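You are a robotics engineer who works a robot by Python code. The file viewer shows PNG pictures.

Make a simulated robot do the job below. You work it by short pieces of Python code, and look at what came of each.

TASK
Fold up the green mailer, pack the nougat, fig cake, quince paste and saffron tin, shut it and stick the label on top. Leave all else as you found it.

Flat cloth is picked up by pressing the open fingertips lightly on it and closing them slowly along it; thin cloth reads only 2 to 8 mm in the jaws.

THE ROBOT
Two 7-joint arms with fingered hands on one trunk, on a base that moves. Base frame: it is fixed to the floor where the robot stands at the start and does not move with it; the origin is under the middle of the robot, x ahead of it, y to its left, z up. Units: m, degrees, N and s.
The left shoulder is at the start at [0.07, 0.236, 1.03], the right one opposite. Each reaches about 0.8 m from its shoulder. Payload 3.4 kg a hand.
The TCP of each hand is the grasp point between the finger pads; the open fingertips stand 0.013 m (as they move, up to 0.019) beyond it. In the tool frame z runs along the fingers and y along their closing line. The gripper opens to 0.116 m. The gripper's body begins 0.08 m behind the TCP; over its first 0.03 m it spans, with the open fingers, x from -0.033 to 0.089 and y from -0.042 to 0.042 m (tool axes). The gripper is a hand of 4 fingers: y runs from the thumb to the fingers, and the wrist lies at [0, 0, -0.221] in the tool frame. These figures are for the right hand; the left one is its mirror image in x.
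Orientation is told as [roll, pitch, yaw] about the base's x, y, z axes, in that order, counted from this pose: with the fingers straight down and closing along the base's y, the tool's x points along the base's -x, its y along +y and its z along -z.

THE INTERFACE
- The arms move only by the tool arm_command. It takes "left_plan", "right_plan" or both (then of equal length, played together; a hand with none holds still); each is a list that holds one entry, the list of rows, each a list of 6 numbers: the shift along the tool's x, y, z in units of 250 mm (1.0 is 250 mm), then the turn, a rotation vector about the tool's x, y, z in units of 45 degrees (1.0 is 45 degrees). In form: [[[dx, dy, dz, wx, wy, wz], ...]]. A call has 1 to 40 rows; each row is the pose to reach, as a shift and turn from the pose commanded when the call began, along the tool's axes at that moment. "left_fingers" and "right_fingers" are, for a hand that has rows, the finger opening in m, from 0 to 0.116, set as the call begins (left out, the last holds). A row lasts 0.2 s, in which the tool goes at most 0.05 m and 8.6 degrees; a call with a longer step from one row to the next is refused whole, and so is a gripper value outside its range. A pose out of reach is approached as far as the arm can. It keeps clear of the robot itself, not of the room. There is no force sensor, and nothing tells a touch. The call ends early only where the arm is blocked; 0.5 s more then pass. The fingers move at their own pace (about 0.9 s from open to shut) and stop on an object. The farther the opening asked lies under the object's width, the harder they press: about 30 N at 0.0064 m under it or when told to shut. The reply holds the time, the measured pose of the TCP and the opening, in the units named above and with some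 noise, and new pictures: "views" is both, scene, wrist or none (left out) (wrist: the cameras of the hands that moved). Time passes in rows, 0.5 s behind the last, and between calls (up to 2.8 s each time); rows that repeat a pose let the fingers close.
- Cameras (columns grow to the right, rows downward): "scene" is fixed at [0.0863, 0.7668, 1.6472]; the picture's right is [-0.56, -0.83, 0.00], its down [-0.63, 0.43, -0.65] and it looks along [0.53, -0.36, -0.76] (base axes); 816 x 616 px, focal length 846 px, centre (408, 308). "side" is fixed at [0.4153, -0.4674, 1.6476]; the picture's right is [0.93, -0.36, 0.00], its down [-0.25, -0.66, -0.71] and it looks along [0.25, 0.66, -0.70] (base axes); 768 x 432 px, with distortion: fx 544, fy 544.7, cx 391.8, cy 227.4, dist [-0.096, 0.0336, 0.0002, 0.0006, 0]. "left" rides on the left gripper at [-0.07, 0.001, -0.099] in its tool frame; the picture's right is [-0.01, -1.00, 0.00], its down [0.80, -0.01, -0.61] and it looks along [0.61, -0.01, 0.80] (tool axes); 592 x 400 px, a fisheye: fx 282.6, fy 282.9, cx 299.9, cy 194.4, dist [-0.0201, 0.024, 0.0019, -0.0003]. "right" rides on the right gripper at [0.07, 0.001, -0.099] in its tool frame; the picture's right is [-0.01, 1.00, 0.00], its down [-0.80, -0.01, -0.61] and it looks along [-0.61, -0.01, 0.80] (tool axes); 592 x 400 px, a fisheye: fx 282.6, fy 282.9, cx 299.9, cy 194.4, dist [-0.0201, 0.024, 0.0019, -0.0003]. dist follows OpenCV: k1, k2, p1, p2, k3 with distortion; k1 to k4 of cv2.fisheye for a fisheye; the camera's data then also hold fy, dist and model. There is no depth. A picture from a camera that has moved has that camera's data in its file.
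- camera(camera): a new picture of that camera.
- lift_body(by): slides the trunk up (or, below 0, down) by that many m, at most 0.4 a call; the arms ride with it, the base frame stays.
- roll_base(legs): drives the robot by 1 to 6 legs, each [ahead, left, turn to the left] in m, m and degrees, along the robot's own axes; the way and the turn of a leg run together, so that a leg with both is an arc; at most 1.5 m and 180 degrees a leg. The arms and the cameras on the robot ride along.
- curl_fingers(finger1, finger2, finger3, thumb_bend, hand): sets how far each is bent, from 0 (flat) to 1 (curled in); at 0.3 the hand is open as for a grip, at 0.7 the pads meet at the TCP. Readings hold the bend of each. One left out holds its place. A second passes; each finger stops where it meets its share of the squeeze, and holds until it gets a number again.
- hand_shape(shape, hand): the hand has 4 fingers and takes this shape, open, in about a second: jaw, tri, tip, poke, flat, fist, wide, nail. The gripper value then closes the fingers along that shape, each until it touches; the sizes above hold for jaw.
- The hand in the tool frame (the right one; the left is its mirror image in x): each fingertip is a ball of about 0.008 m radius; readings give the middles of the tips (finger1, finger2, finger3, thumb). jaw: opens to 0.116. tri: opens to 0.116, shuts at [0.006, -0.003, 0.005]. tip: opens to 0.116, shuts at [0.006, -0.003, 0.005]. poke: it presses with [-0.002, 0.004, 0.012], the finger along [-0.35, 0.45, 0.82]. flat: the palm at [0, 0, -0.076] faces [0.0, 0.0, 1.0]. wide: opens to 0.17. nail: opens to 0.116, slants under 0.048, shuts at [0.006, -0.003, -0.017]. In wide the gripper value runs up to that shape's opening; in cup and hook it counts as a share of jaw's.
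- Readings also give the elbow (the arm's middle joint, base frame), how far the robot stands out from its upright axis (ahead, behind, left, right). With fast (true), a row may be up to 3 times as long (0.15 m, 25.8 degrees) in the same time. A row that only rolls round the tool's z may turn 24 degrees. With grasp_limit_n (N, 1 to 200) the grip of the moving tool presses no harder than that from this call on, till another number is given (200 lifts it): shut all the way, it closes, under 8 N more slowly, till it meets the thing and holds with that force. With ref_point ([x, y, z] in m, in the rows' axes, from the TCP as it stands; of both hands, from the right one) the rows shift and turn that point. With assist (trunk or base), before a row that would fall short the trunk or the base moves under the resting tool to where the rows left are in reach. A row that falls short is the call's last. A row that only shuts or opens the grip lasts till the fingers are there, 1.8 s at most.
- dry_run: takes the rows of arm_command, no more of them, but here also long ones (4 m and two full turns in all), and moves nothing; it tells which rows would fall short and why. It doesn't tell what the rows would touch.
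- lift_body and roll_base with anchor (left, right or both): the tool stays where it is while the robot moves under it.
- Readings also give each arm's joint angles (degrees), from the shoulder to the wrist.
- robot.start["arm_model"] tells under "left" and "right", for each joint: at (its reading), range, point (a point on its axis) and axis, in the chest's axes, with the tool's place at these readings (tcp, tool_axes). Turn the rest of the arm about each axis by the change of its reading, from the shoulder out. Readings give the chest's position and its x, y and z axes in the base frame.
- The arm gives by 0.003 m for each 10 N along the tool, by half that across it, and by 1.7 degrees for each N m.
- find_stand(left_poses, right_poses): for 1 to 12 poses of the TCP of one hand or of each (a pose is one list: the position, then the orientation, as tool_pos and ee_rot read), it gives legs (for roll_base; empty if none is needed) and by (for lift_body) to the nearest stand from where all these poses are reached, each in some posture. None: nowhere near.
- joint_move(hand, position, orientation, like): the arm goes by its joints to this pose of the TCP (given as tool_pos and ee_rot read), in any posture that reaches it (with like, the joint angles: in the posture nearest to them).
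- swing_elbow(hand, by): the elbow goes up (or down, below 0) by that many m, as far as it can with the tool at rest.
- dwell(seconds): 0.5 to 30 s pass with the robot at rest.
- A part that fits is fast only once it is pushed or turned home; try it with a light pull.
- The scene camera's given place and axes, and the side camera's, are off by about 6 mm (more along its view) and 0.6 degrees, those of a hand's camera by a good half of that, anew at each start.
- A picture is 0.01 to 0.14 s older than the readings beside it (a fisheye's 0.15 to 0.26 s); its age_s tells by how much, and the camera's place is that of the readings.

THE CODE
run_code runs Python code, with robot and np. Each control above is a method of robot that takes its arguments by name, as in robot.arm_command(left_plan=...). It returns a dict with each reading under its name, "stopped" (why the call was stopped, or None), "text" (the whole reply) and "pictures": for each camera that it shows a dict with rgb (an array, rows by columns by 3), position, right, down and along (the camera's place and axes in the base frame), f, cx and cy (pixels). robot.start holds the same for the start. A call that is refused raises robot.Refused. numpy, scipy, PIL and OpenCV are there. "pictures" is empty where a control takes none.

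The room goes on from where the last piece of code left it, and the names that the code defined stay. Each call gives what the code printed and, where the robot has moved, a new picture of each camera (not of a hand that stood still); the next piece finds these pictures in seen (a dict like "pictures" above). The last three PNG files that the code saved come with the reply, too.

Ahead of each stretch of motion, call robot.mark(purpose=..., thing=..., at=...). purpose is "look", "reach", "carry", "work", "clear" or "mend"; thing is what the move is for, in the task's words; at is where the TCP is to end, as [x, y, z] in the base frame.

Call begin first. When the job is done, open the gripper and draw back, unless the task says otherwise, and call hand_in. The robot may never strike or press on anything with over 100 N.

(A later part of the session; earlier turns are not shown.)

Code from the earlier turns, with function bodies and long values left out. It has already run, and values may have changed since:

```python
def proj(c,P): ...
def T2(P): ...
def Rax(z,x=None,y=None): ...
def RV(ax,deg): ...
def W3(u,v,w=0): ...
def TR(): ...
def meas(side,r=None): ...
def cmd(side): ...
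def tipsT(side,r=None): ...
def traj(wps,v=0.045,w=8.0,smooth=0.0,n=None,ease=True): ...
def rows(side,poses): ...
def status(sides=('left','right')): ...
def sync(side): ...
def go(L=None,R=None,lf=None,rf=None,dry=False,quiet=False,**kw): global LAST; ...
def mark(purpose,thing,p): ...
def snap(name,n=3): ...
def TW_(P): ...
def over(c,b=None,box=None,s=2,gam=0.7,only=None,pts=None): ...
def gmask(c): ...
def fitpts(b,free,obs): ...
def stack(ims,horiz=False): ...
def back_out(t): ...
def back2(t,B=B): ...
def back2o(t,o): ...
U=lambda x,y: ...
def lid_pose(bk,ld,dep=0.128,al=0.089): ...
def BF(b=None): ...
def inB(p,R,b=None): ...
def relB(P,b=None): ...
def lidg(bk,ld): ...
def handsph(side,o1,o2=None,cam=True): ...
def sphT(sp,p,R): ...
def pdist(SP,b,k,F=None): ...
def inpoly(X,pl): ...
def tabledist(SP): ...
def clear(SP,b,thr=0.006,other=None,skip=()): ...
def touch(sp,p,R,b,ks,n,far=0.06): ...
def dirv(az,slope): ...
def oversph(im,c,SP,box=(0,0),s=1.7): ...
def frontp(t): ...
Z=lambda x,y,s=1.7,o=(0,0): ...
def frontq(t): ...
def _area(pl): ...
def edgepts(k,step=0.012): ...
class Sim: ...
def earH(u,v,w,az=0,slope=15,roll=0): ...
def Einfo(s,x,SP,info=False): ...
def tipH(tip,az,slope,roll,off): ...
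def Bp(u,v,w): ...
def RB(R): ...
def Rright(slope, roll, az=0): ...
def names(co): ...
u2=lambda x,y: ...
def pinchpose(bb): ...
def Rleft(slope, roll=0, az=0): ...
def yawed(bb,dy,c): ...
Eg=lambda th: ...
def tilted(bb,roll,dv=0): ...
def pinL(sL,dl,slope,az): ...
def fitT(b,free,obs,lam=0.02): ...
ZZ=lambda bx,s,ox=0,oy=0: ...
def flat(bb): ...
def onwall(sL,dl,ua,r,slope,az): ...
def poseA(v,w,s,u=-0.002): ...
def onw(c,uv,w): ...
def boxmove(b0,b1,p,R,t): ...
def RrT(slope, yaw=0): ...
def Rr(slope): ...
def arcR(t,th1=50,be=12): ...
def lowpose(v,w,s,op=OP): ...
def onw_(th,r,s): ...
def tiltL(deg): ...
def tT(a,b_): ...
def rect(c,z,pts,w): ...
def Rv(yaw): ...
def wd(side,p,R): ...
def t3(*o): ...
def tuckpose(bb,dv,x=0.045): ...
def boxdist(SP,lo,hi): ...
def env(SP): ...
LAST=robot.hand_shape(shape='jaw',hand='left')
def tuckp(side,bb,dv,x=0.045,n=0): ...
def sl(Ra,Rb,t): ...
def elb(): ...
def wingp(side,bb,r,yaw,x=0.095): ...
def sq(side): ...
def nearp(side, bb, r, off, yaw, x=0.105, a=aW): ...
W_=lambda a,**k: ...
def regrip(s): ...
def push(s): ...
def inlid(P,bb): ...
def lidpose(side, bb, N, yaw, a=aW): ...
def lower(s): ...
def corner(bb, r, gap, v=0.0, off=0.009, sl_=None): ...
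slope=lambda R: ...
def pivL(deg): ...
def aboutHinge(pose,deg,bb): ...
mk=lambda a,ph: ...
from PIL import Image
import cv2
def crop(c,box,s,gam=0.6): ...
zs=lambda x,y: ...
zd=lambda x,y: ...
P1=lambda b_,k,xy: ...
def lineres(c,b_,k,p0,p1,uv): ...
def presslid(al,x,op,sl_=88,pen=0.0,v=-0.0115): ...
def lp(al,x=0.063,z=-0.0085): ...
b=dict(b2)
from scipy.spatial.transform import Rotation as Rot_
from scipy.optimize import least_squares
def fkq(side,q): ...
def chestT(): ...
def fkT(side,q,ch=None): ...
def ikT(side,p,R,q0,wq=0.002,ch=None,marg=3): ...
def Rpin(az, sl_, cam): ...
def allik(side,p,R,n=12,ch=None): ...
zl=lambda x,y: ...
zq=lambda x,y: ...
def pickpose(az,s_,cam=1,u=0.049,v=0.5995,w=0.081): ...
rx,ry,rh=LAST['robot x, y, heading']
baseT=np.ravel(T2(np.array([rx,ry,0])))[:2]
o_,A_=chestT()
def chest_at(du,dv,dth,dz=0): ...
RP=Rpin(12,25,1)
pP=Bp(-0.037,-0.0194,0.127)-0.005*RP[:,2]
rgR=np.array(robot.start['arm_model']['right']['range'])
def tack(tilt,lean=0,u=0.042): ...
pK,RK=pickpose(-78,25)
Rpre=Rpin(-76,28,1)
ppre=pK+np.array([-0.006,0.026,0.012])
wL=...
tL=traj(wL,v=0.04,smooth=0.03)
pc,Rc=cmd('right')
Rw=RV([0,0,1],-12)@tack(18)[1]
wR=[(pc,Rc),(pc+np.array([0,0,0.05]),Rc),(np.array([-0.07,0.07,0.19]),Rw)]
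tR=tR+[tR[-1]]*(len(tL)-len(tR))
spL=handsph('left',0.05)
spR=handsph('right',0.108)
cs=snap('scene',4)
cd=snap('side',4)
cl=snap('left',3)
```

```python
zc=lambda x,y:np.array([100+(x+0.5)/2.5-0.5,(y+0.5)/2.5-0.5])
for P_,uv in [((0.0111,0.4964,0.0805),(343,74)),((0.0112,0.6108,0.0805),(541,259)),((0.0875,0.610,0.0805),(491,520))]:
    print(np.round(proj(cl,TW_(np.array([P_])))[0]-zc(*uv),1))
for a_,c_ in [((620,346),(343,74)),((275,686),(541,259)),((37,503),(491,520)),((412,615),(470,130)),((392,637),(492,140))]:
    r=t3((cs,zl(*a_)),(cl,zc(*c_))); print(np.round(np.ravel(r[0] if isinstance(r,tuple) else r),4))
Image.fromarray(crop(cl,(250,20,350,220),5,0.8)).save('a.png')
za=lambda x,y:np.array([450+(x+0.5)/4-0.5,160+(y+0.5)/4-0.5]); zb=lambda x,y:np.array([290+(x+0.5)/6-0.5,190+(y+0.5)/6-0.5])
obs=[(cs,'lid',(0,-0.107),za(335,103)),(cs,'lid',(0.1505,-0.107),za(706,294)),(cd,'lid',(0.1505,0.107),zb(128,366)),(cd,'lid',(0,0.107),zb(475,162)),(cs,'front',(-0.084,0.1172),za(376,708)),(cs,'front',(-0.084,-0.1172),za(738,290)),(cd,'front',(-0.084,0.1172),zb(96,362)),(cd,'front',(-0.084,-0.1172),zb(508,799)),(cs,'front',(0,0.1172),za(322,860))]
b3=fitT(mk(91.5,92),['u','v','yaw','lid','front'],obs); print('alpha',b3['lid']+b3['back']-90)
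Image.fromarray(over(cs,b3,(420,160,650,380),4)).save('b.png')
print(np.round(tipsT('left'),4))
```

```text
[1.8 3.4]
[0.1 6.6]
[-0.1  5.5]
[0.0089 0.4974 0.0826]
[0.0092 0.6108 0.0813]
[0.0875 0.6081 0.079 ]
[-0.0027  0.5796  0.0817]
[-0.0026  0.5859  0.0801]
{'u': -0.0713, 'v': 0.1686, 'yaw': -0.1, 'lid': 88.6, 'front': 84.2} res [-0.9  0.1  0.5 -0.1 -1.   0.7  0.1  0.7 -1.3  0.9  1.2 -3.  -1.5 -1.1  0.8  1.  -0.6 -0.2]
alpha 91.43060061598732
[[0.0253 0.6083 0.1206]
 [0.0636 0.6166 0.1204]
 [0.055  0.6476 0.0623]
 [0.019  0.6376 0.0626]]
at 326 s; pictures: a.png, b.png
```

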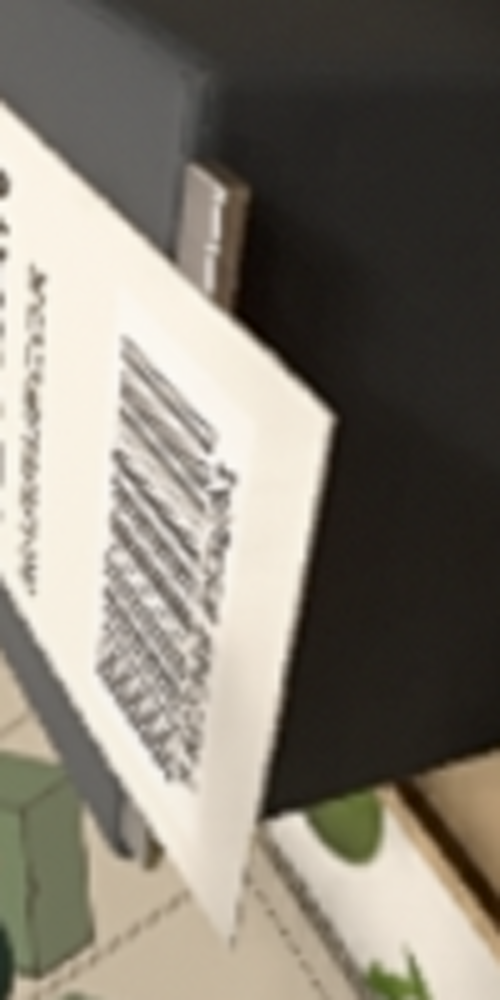

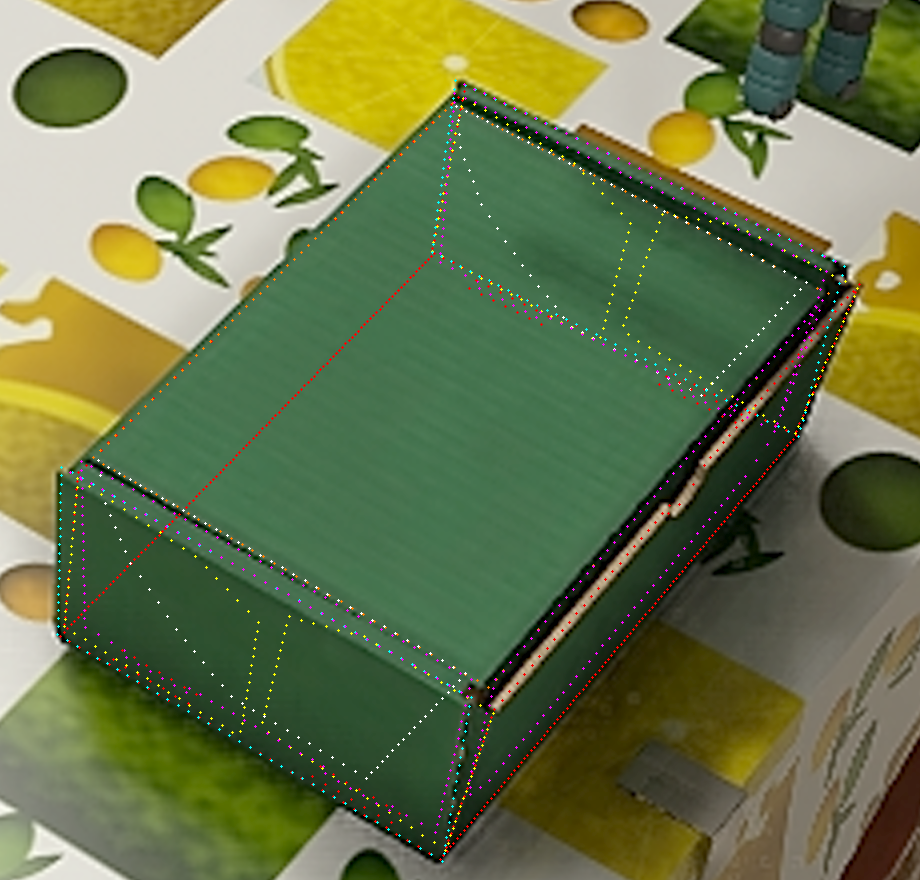

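```python
b=dict(b3); BX=dict(b); b0=dict(b); eu=Bp(1,0,0)-Bp(0,0,0); ev=Bp(0,1,0)-Bp(0,0,0)
pK,RK=pickpose(-78,25,u=0.0495,v=0.5975,w=0.0812)
t=traj([cmd('left'),(pK,RK)],v=0.015); print(len(t))
print(robot.dry_run(left_plan=[rows('left',t)])['text'][:100])
mark('reach','label',pK)
go(L=t,quiet=True); status()
pm,Rm_=meas('left'); print('pinch point',np.round(pm+0.005*Rm_[:,2],4)); print(np.round(tipsT('left'),4))
cl=snap('left',3)
Image.fromarray(crop(cl,(100,0,500,330),2.5,0.9)).save('c.png')
```

```text
4
every row is in reach
left fingertips at the last pose, as now bent (base frame): [[0.606, 0.632, 0.
L at [0.0481 0.6025 0.0827] err mm [-0.5  0.6 -0.6] deg [-0.1  0.2  0.1] w 0.0497 q [67, 53, -96, 38, -14, 83, 65]
R at [-0.0707  0.0702  0.1892] err mm [-0.7  0.2 -0.8] deg [-0.  -0.2  0.1] w 0.1077 q [71, 65, -66, 119, 94, -84, 64]
pinch point [0.049  0.5981 0.0806]
[[0.0323 0.581  0.1107]
 [0.0709 0.588  0.1105]
 [0.0639 0.6163 0.0508]
 [0.0277 0.6075 0.0512]]
at 328 s; pictures: scene, left, side, c.png
```

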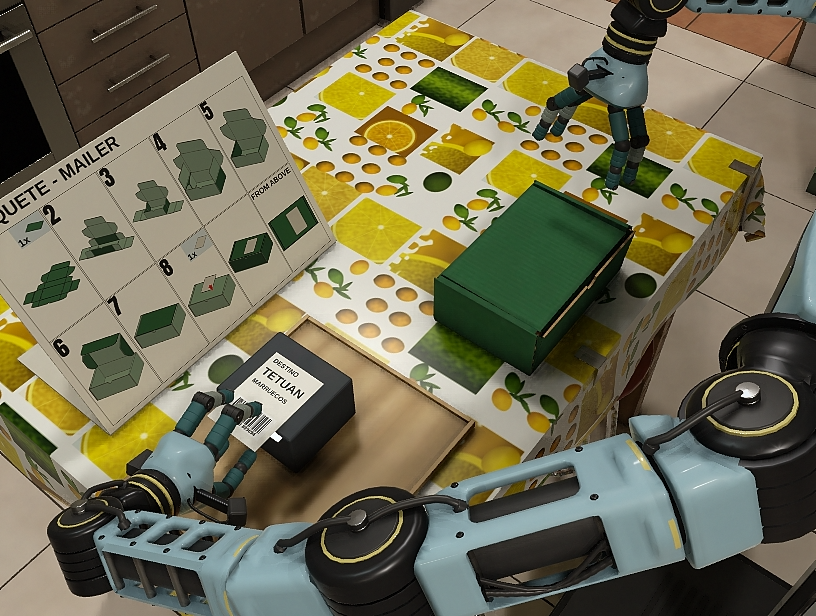

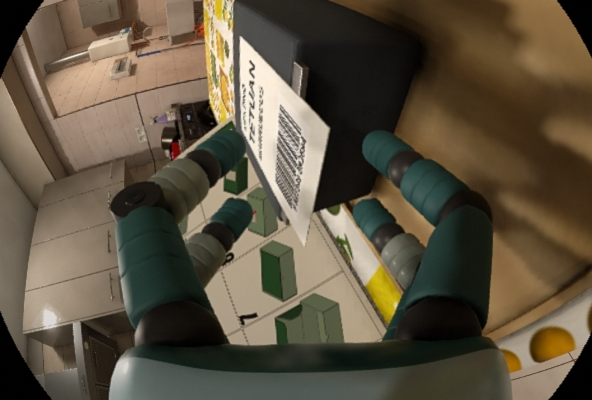

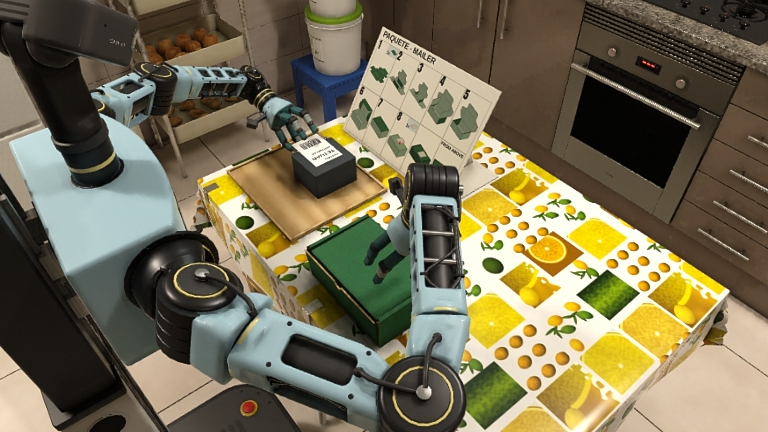

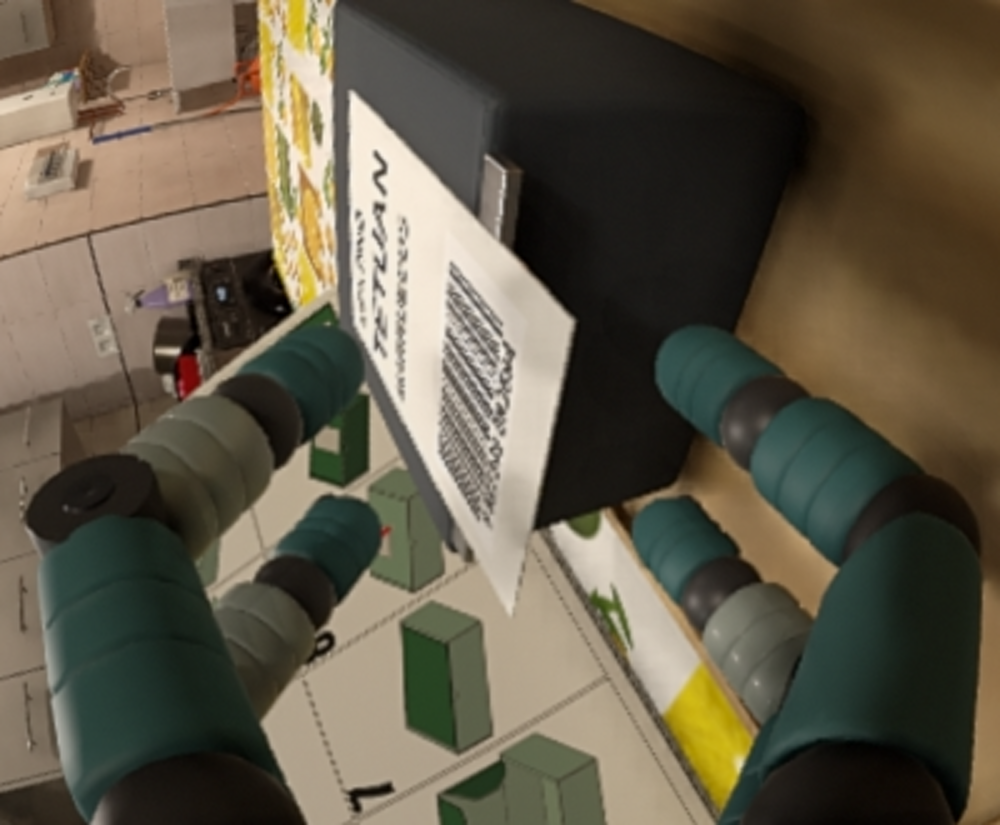

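```python
mark('reach','label',pK)
go(L=[cmd('left')],lf=0.0,grasp_limit_n=10,quiet=True); status()
print(LAST['left_bend'],np.round(tipsT('left'),4))
cl=snap('left',3); cs=snap('scene',3)
Image.fromarray(crop(cl,(100,0,500,330),2.5,0.9)).save('c.png')
Image.fromarray(crop(cs,(180,315,370,505),5,0.8)).save('b.png')
```

```text
L at [0.0479 0.6025 0.0825] err mm [-0.7  0.6 -0.8] deg [-0.1  0.2  0.1] w 0.0 q [67, 53, -96, 38, -14, 82, 65]
R at [-0.0707  0.0703  0.1892] err mm [-0.7  0.3 -0.8] deg [-0.  -0.2  0.1] w 0.1077 q [71, 65, -66, 119, 94, -84, 64]
[0.68, 0.69, 0.71, 0.7] [[0.0303 0.59   0.0902]
 [0.0684 0.5981 0.0887]
 [0.0665 0.6059 0.0742]
 [0.0295 0.5978 0.0761]]
at 330 s; pictures: scene, left, side, c.png, b.png
```

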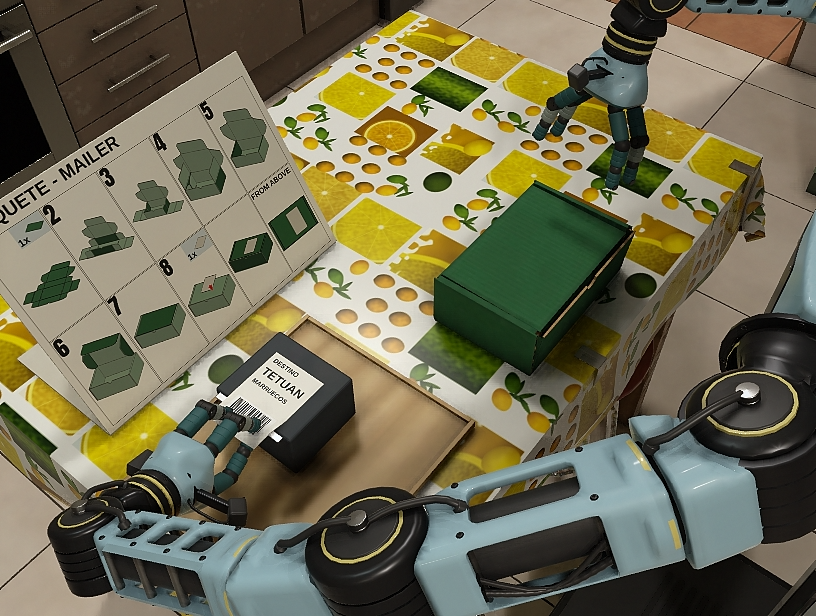

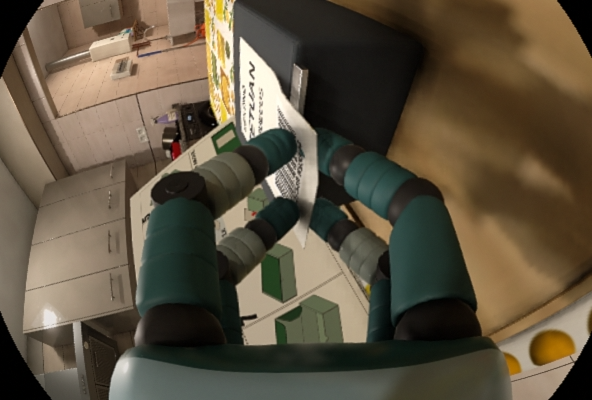

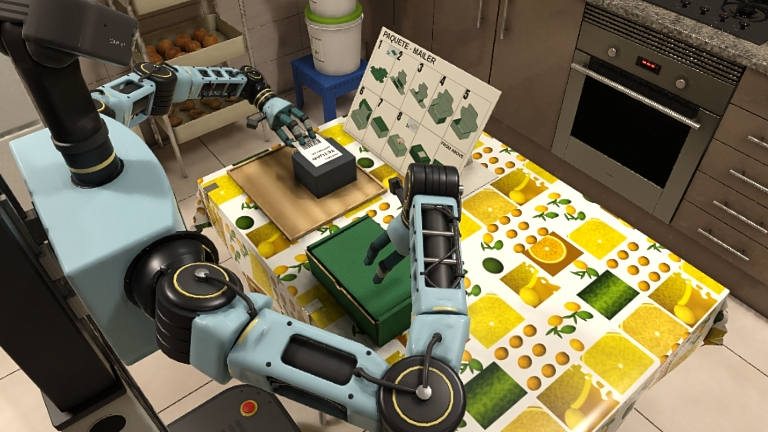

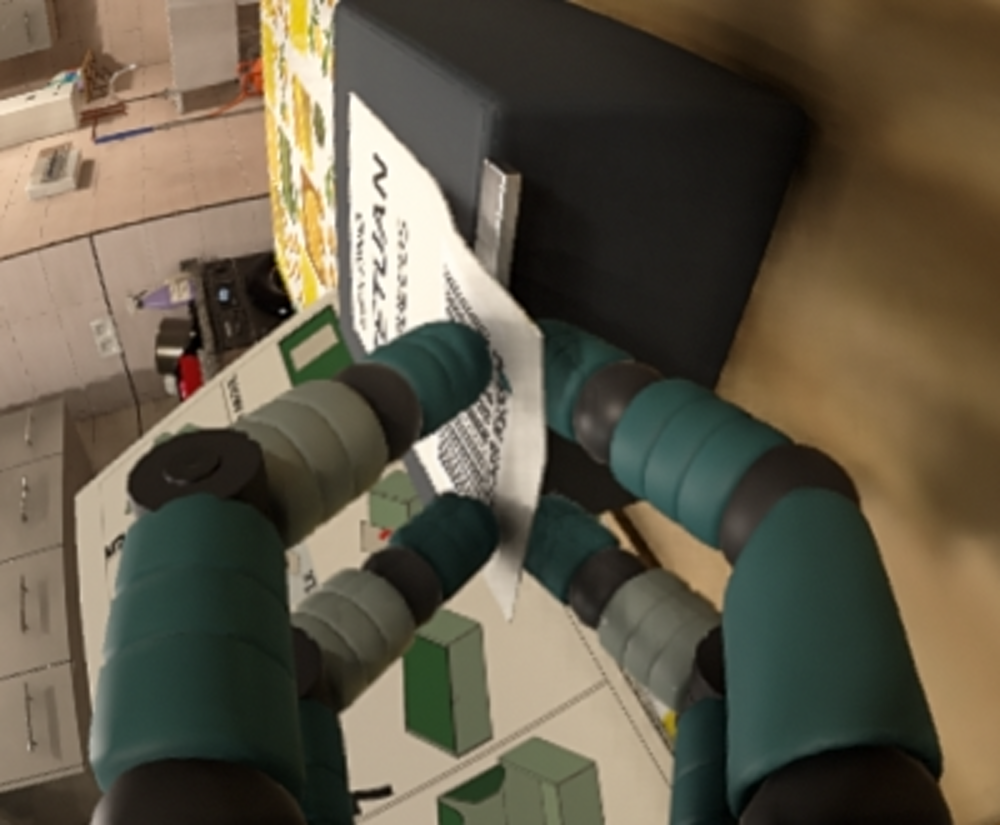

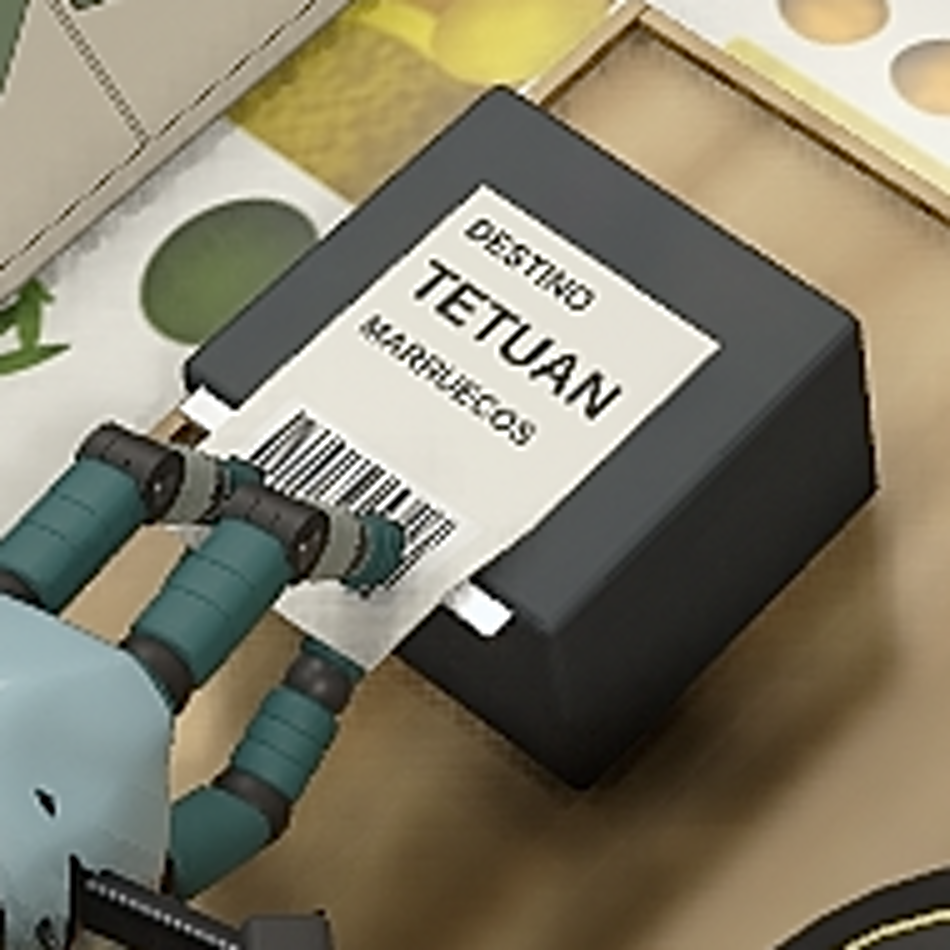

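```python
def peel(dv,dw,s_=25,az=-78):
    R=Rpin(az,s_,1); return np.array([0.0495,0.5975+dv,0.0812+dw])-0.005*R[:,2],R
wp=[peel(-0.003,0.012),peel(-0.012,0.03,26),peel(-0.025,0.052,28)]
t=traj([cmd('left')]+wp,v=0.012); print(len(t))
mark('carry','label',wp[-1][0])
go(L=t,quiet=True); status()
cl=snap('left',3); cs=snap('scene',3); cd=snap('side',3)
Image.fromarray(crop(cl,(100,0,500,330),2.5,0.9)).save('c.png')
Image.fromarray(crop(cs,(180,315,370,505),5,0.8)).save('b.png')
Image.fromarray(crop(cd,(260,90,370,200),8,1.0)).save('a.png')
```

```text
6
L at [0.0474 0.5784 0.1357] err mm [-1.2  1.6  0.2] deg [-0.1  0.3  0.1] w 0.0 q [76, 62, -96, 59, -20, 73, 76]
R at [-0.0709  0.0702  0.1892] err mm [-0.9  0.2 -0.8] deg [-0.  -0.2  0.1] w 0.1077 q [71, 65, -66, 119, 94, -84, 64]
at 332 s; pictures: scene, left, side, c.png, b.png, a.png
```

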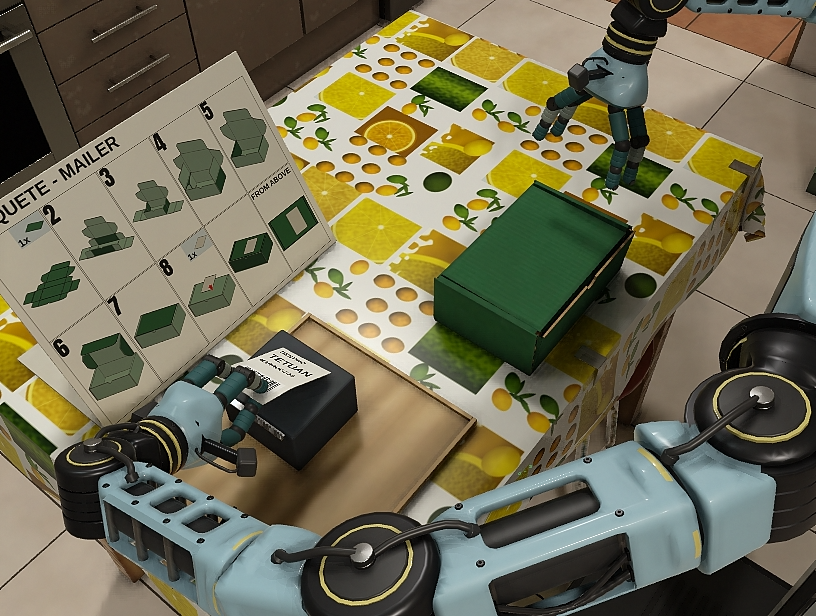

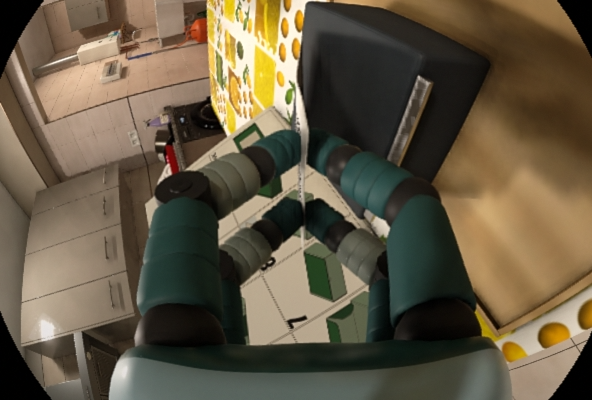

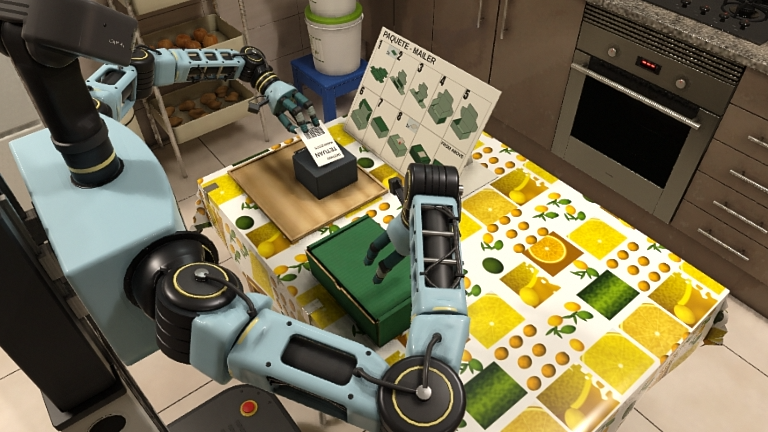

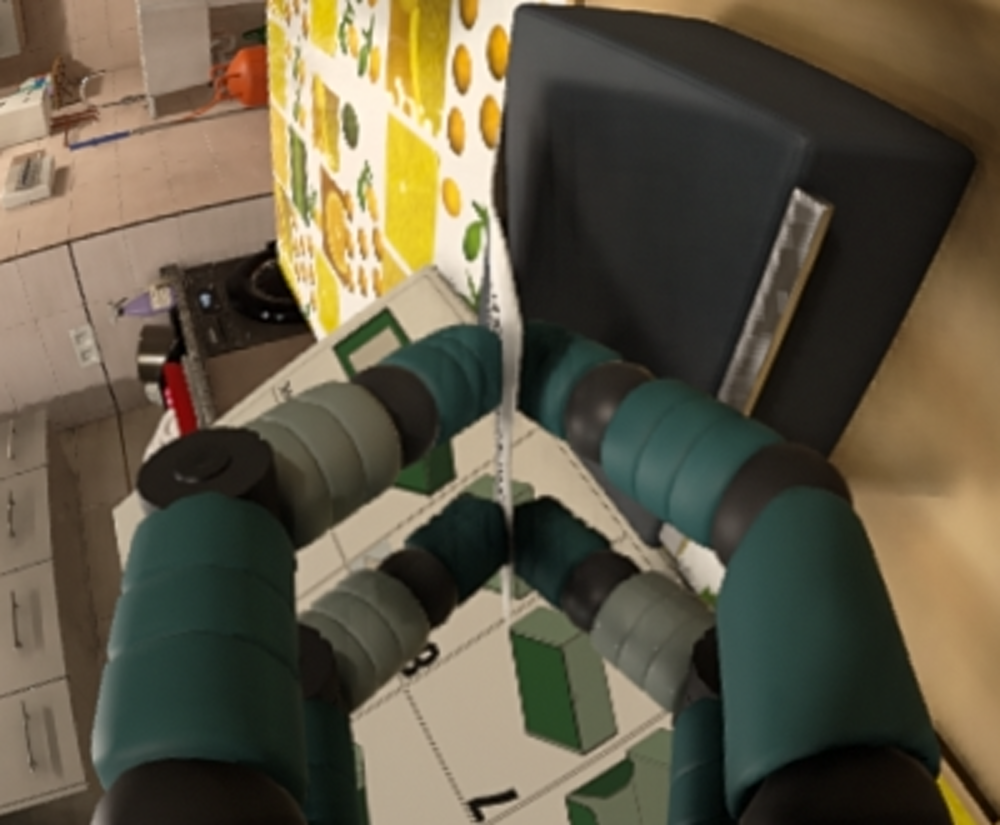

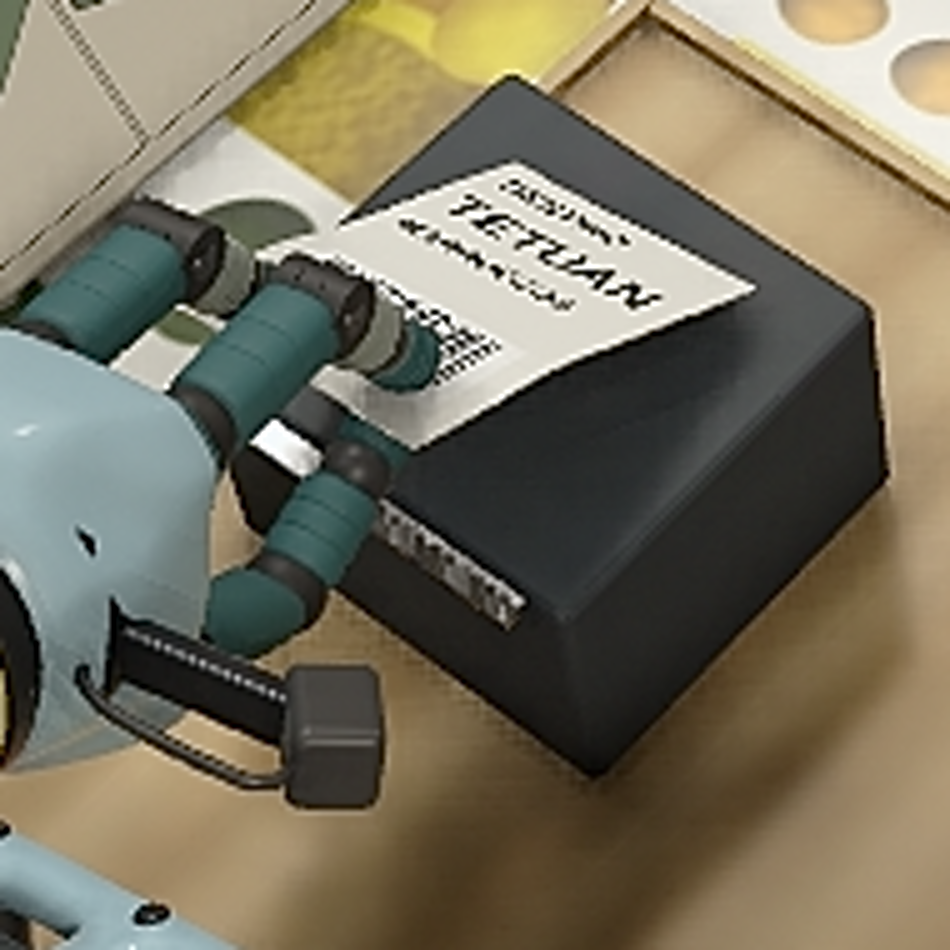

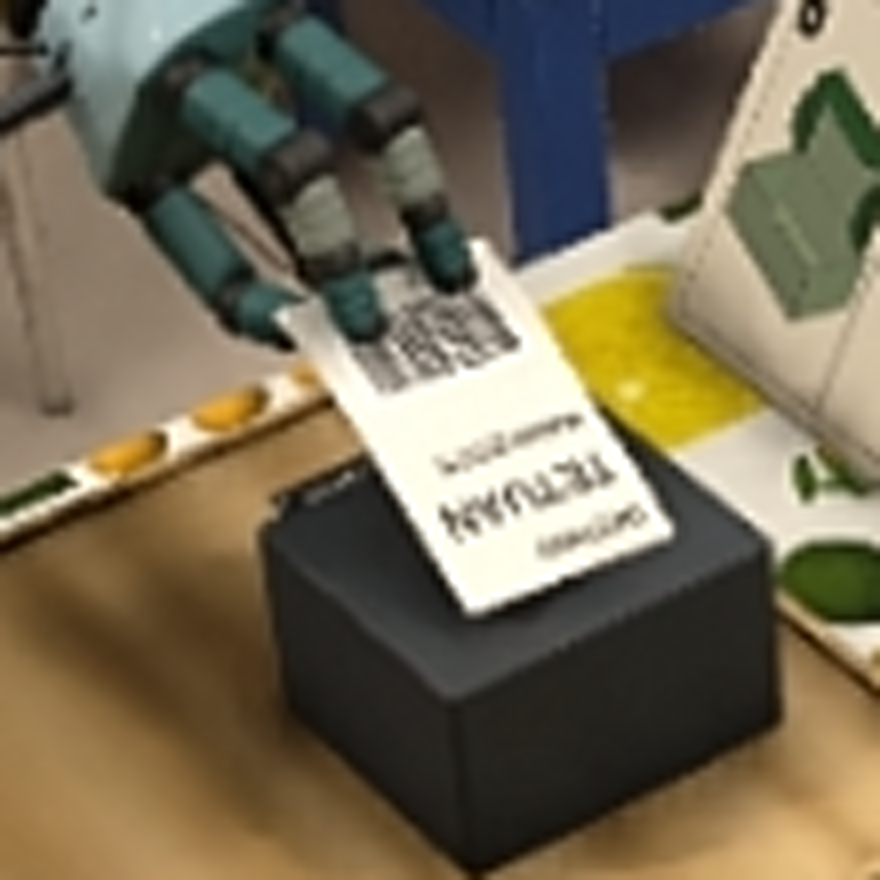

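```python
z1=lambda x,y:np.array([180+(x+0.5)/5-0.5,315+(y+0.5)/5-0.5]); z2=lambda x,y:np.array([260+(x+0.5)/8-0.5,90+(y+0.5)/8-0.5])
def tri(*o):
    r=t3(*o); return np.ravel(r[0] if isinstance(r,tuple) else r)
Lc=np.array([tri((cs,z1(*a_)),(cd,z2(*c_))) for a_,c_ in [((517,162),(677,533)),((756,288),(470,615)),((415,450),(272,315)),((255,255),(480,240))]])
pm,Rm_=meas('left'); LT=(Lc-pm)@Rm_
print(np.round(Lc,4)); print(np.round(LT,4))
print([round(float(np.linalg.norm(Lc[i]-Lc[(i+1)%4])),4) for i in range(4)])
ax=(LT[0]+LT[1]-LT[2]-LT[3])/2; print('axis',np.round(ax,4),np.degrees(np.arctan2(ax[0],ax[2])),np.degrees(np.arctan2(ax[1],ax[2])))
print(np.round(np.ravel(onw(cs,z1(870,308),0.080)),4),np.round(np.ravel(onw(cs,z1(512,75),0.080)),4))
```

```text
Traceback (most recent call last):
  File "code165", line 4, in t3
    P,e=tri(*o); return (T2(P)-[0,0,ZT]).round(4),(e*1000).round(1)
        ~~~^^^^
  File "code232", line 3, in tri
    r=t3(*o); return np.ravel(r[0] if isinstance(r,tuple) else r)
  File "code165", line 4, in t3
    P,e=tri(*o); return (T2(P)-[0,0,ZT]).round(4),(e*1000).round(1)
        ~~~^^^^
  File "code232", line 3, in tri
    r=t3(*o); return np.ravel(r[0] if isinstance(r,tuple) else r)
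RecursionError: maximum recursion depth exceeded
at 332 s; pictures: none, as the robot has not moved
```

```python
def tri(*o):
    f=lambda P:np.concatenate([np.ravel(proj(c,np.array([P]))[0])-np.array(uv) for c,uv in o])
    s=least_squares(f,np.ravel(W3(0,0.3,0.08)),x_scale=0.01); return s.x,np.abs(s.fun).reshape(-1,2).max(1)/1000
def triT(*o):
    r=t3(*o); print('  res px',r[1]); return np.ravel(r[0])
Lc=np.array([triT((cs,z1(*a_)),(cd,z2(*c_))) for a_,c_ in [((517,162),(677,533)),((756,288),(470,615)),((415,450),(272,315)),((255,255),(480,240))]])
pm,Rm_=meas('left'); LT=(Lc-pm)@Rm_
print(np.round(Lc,4)); print(np.round(LT,4))
print([round(float(np.linalg.norm(Lc[i]-Lc[(i+1)%4])),4) for i in range(4)])
ax=(LT[0]+LT[1]-LT[2]-LT[3])/2; print('axis',np.round(ax,4),np.degrees(np.arctan2(ax[0],ax[2])),np.degrees(np.arctan2(ax[1],ax[2])))
print(np.round(np.ravel(onw(cs,z1(870,308),0.080)),4),np.round(np.ravel(onw(cs,z1(512,75),0.080)),4))
```

```text
res px [0.1 0.1]
  res px [0. 0.]
  res px [0.  0.1]
  res px [0.5 1.2]
[[0.086  0.486  0.081 ]
 [0.0104 0.4834 0.0899]
 [0.0122 0.5847 0.1413]
 [0.0748 0.5705 0.1448]]
[[ 0.0187 -0.002   0.1125]
 [-0.0558 -0.0007  0.0968]
 [-0.0331 -0.0016 -0.0145]
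 [ 0.0251  0.0145  0.0075]]
[0.0762, 0.1136, 0.0643, 0.1065]
axis [-0.0145 -0.0078  0.1082] -7.65441453845574 -4.132863088101943
[-0.0094  0.4665  0.08  ] [0.106  0.4666 0.08  ]
at 332 s; pictures: none, as the robot has not moved
```

```python
dl=np.radians(11.7); Ml=np.array([[np.cos(dl),0,np.sin(dl)],[0,1,0],[-np.sin(dl),0,np.cos(dl)]]).T
farT=(LT[0]+LT[1])/2*np.array([1,0,1]); print(np.round(farT,4))
LabT=np.array([farT+Ml@np.array([sx*0.038,0,-s*0.114]) for sx,s in [(1,0),(-1,0),(-1,1),(1,1)]]); print(np.round(LabT,4))
def labpose(far,az,sg):
    R=Rpin(az,sg,1)@Ml.T; return np.array(far)-R@farT,R
pc,Rc=cmd('left')
wp=[(pc,Rc),labpose((0.052,0.465,0.135),-86,24),labpose((0.085,0.33,0.15),-60,22),labpose((0.10,0.22,0.15),-32,22)]
t=traj(wp,v=0.035,w=7,smooth=0.03); print(len(t))
spL=handsph('left',0.0); SR=sphT(handsph('right',0.108),*meas('right'))
for p,R in t:
    SP=sphT(spL,p,R); Lq=p+LabT@R.T
    dd=(np.linalg.norm(SP[:,None,:3]-SR[None,:,:3],axis=2)-SP[:,None,3]-SR[None,:,3]).min()
    print(np.round(p,3),'label low',np.round(Lq[:,2].min(),3),'umax',np.round(Lq[:,0].max(),3),env(SP)['disp'],'LR',round(dd*1000))
print(robot.dry_run(left_plan=[rows('left',t)])['text'][:300])
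q=LAST['left_joint angles']
for p,R in t[::2]+[t[-1]]:
    q,e1,e2=ikT('left',p,R,q); print(np.round(q),round(e1,1))
```

```text
[-0.0186 -0.      0.1047]
[[ 0.0186  0.      0.1124]
 [-0.0558  0.      0.097 ]
 [-0.0327  0.     -0.0147]
 [ 0.0418  0.      0.0007]]
11
[0.046 0.569 0.15 ] label low 0.1 umax 0.089 47 LR 463
[0.042 0.546 0.173] label low 0.128 umax 0.094 60 LR 434
[0.039 0.515 0.181] label low 0.139 umax 0.1 68 LR 400
[0.037 0.482 0.184] label low 0.143 umax 0.107 70 LR 366
[0.035 0.449 0.187] label low 0.146 umax 0.112 72 LR 332
[0.033 0.417 0.189] label low 0.149 umax 0.117 77 LR 298
[0.029 0.384 0.19 ] label low 0.15 umax 0.12 87 LR 263
[0.025 0.351 0.19 ] label low 0.15 umax 0.122 106 LR 226
[0.021 0.319 0.19 ] label low 0.15 umax 0.122 132 LR 180
[0.017 0.286 0.19 ] label low 0.15 umax 0.121 162 LR 134
[0.015 0.27  0.19 ] label low 0.15 umax 0.12 178 LR 112
every row is in reach
left fingertips at the last pose, as now bent (base frame): [[0.688, 0.311, 0.945], [0.691, 0.349, 0.946], [0.686, 0.35, 0.935], [0.686, 0.312, 0.934]]
[ 76.  65. -96.  65. -20.  69.  77.] 0.0
[ 77.  76. -95.  91. -19.  46.  83.] 0.0
[  82.   77. -101.  110.  -27.   18.   97.] 0.0
[  99.   69. -121.  124.   -6.  -14.   86.] 0.0
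[  93.   51. -116.  129.   -2.  -48.   93.] 0.0
[  89.   34. -111.  126.    3.  -70.   96.] 0.0
[  89.   34. -111.  126.    3.  -70.   96.] 0.0
at 332 s; pictures: scene, side
```

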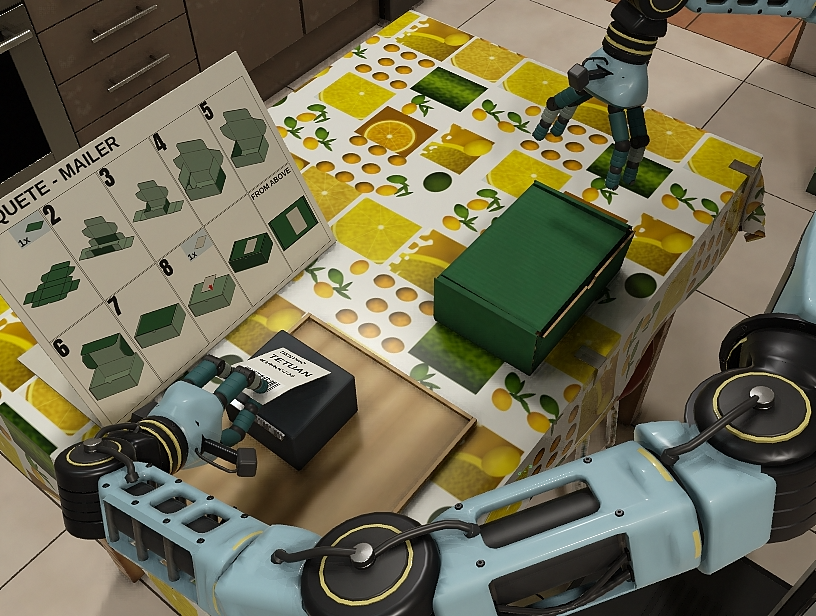

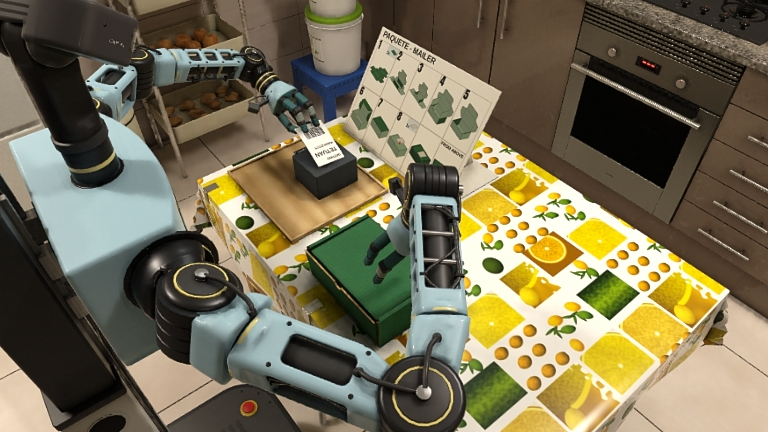

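```python
pLay,RLay=labpose(Bp(0.055,-0.0194,0.0865),BX['yaw'],22)
mark('carry','label',pLay)
go(L=t,R=[cmd('right')]*len(t),rf=0.008,quiet=True); status()
LAST=robot.roll_base(legs=[[-0.12,-0.24,20]]); print(LAST['stopped'],LAST['robot x, y, heading'])
sync('left'); sync('right'); status()
print(np.round(chestT()[0],3))
```

```text
L at [0.0153 0.2717 0.19  ] err mm [0.4 2.1 0.2] deg [-0.   0.  -0.2] w 0.0 q [99, 31, -120, 127, 6, -70, 105]
R at [-0.0718  0.0704  0.1885] err mm [-1.8  0.4 -1.5] deg [-0.  -0.2  0.1] w 0.007 q [74, 65, -68, 119, 95, -83, 64]
None [0.2037, -0.1106, 37.2]
L at [-0.096   0.1841  0.1901] err mm [0. 0. 0.] deg [-0. -0. -0.] w 0.0 q [99, 31, -120, 127, 6, -70, 105]
R at [-0.1096 -0.0322  0.1887] err mm [0. 0. 0.] deg [ 0.  0. -0.] w 0.007 q [74, 65, -68, 119, 95, -83, 64]
[-0.574  0.002  0.381]
at 337 s; pictures: scene, right, left, side
```

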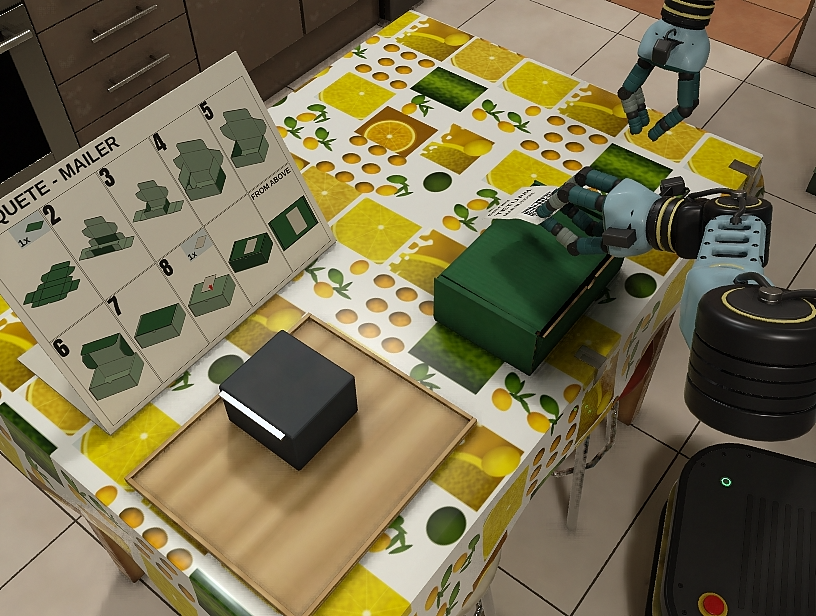

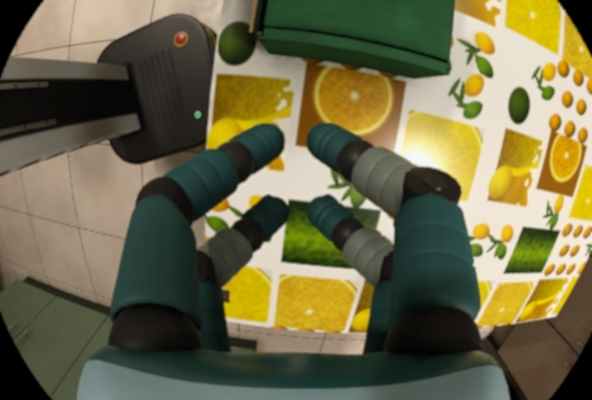

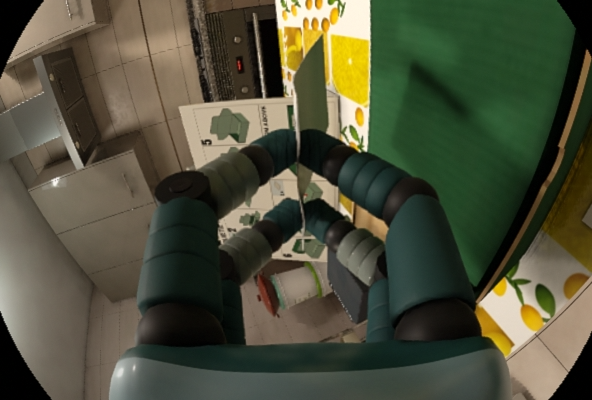

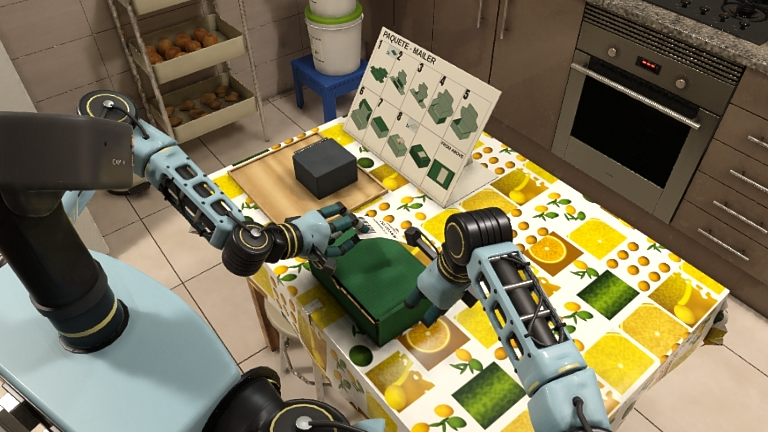

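```python
cl=snap('left',3); cs=snap('scene',4); cd=snap('side',4)
pm,Rm_=meas('left'); Lq=pm+LabT@Rm_.T
def dots(c,P,box,s,gam=0.8):
    im=crop(c,box,s,gam).copy()
    for uv in proj(c,TW_(np.array(P))):
        x,y=(uv[0]-box[0]+0.5)*s-0.5,(uv[1]-box[1]+0.5)*s-0.5; cv2.circle(im,(int(round(x)),int(round(y))),4,(255,0,0),-1)
    return im
Image.fromarray(dots(cs,Lq,(470,160,600,270),7)).save('a.png')
Image.fromarray(dots(cd,Lq,(330,190,430,280),9,1.0)).save('b.png')
Image.fromarray(dots(cl,Lq,(230,10,400,260),4)).save('c.png')
```

```text
at 337 s; pictures: a.png, b.png, c.png
```

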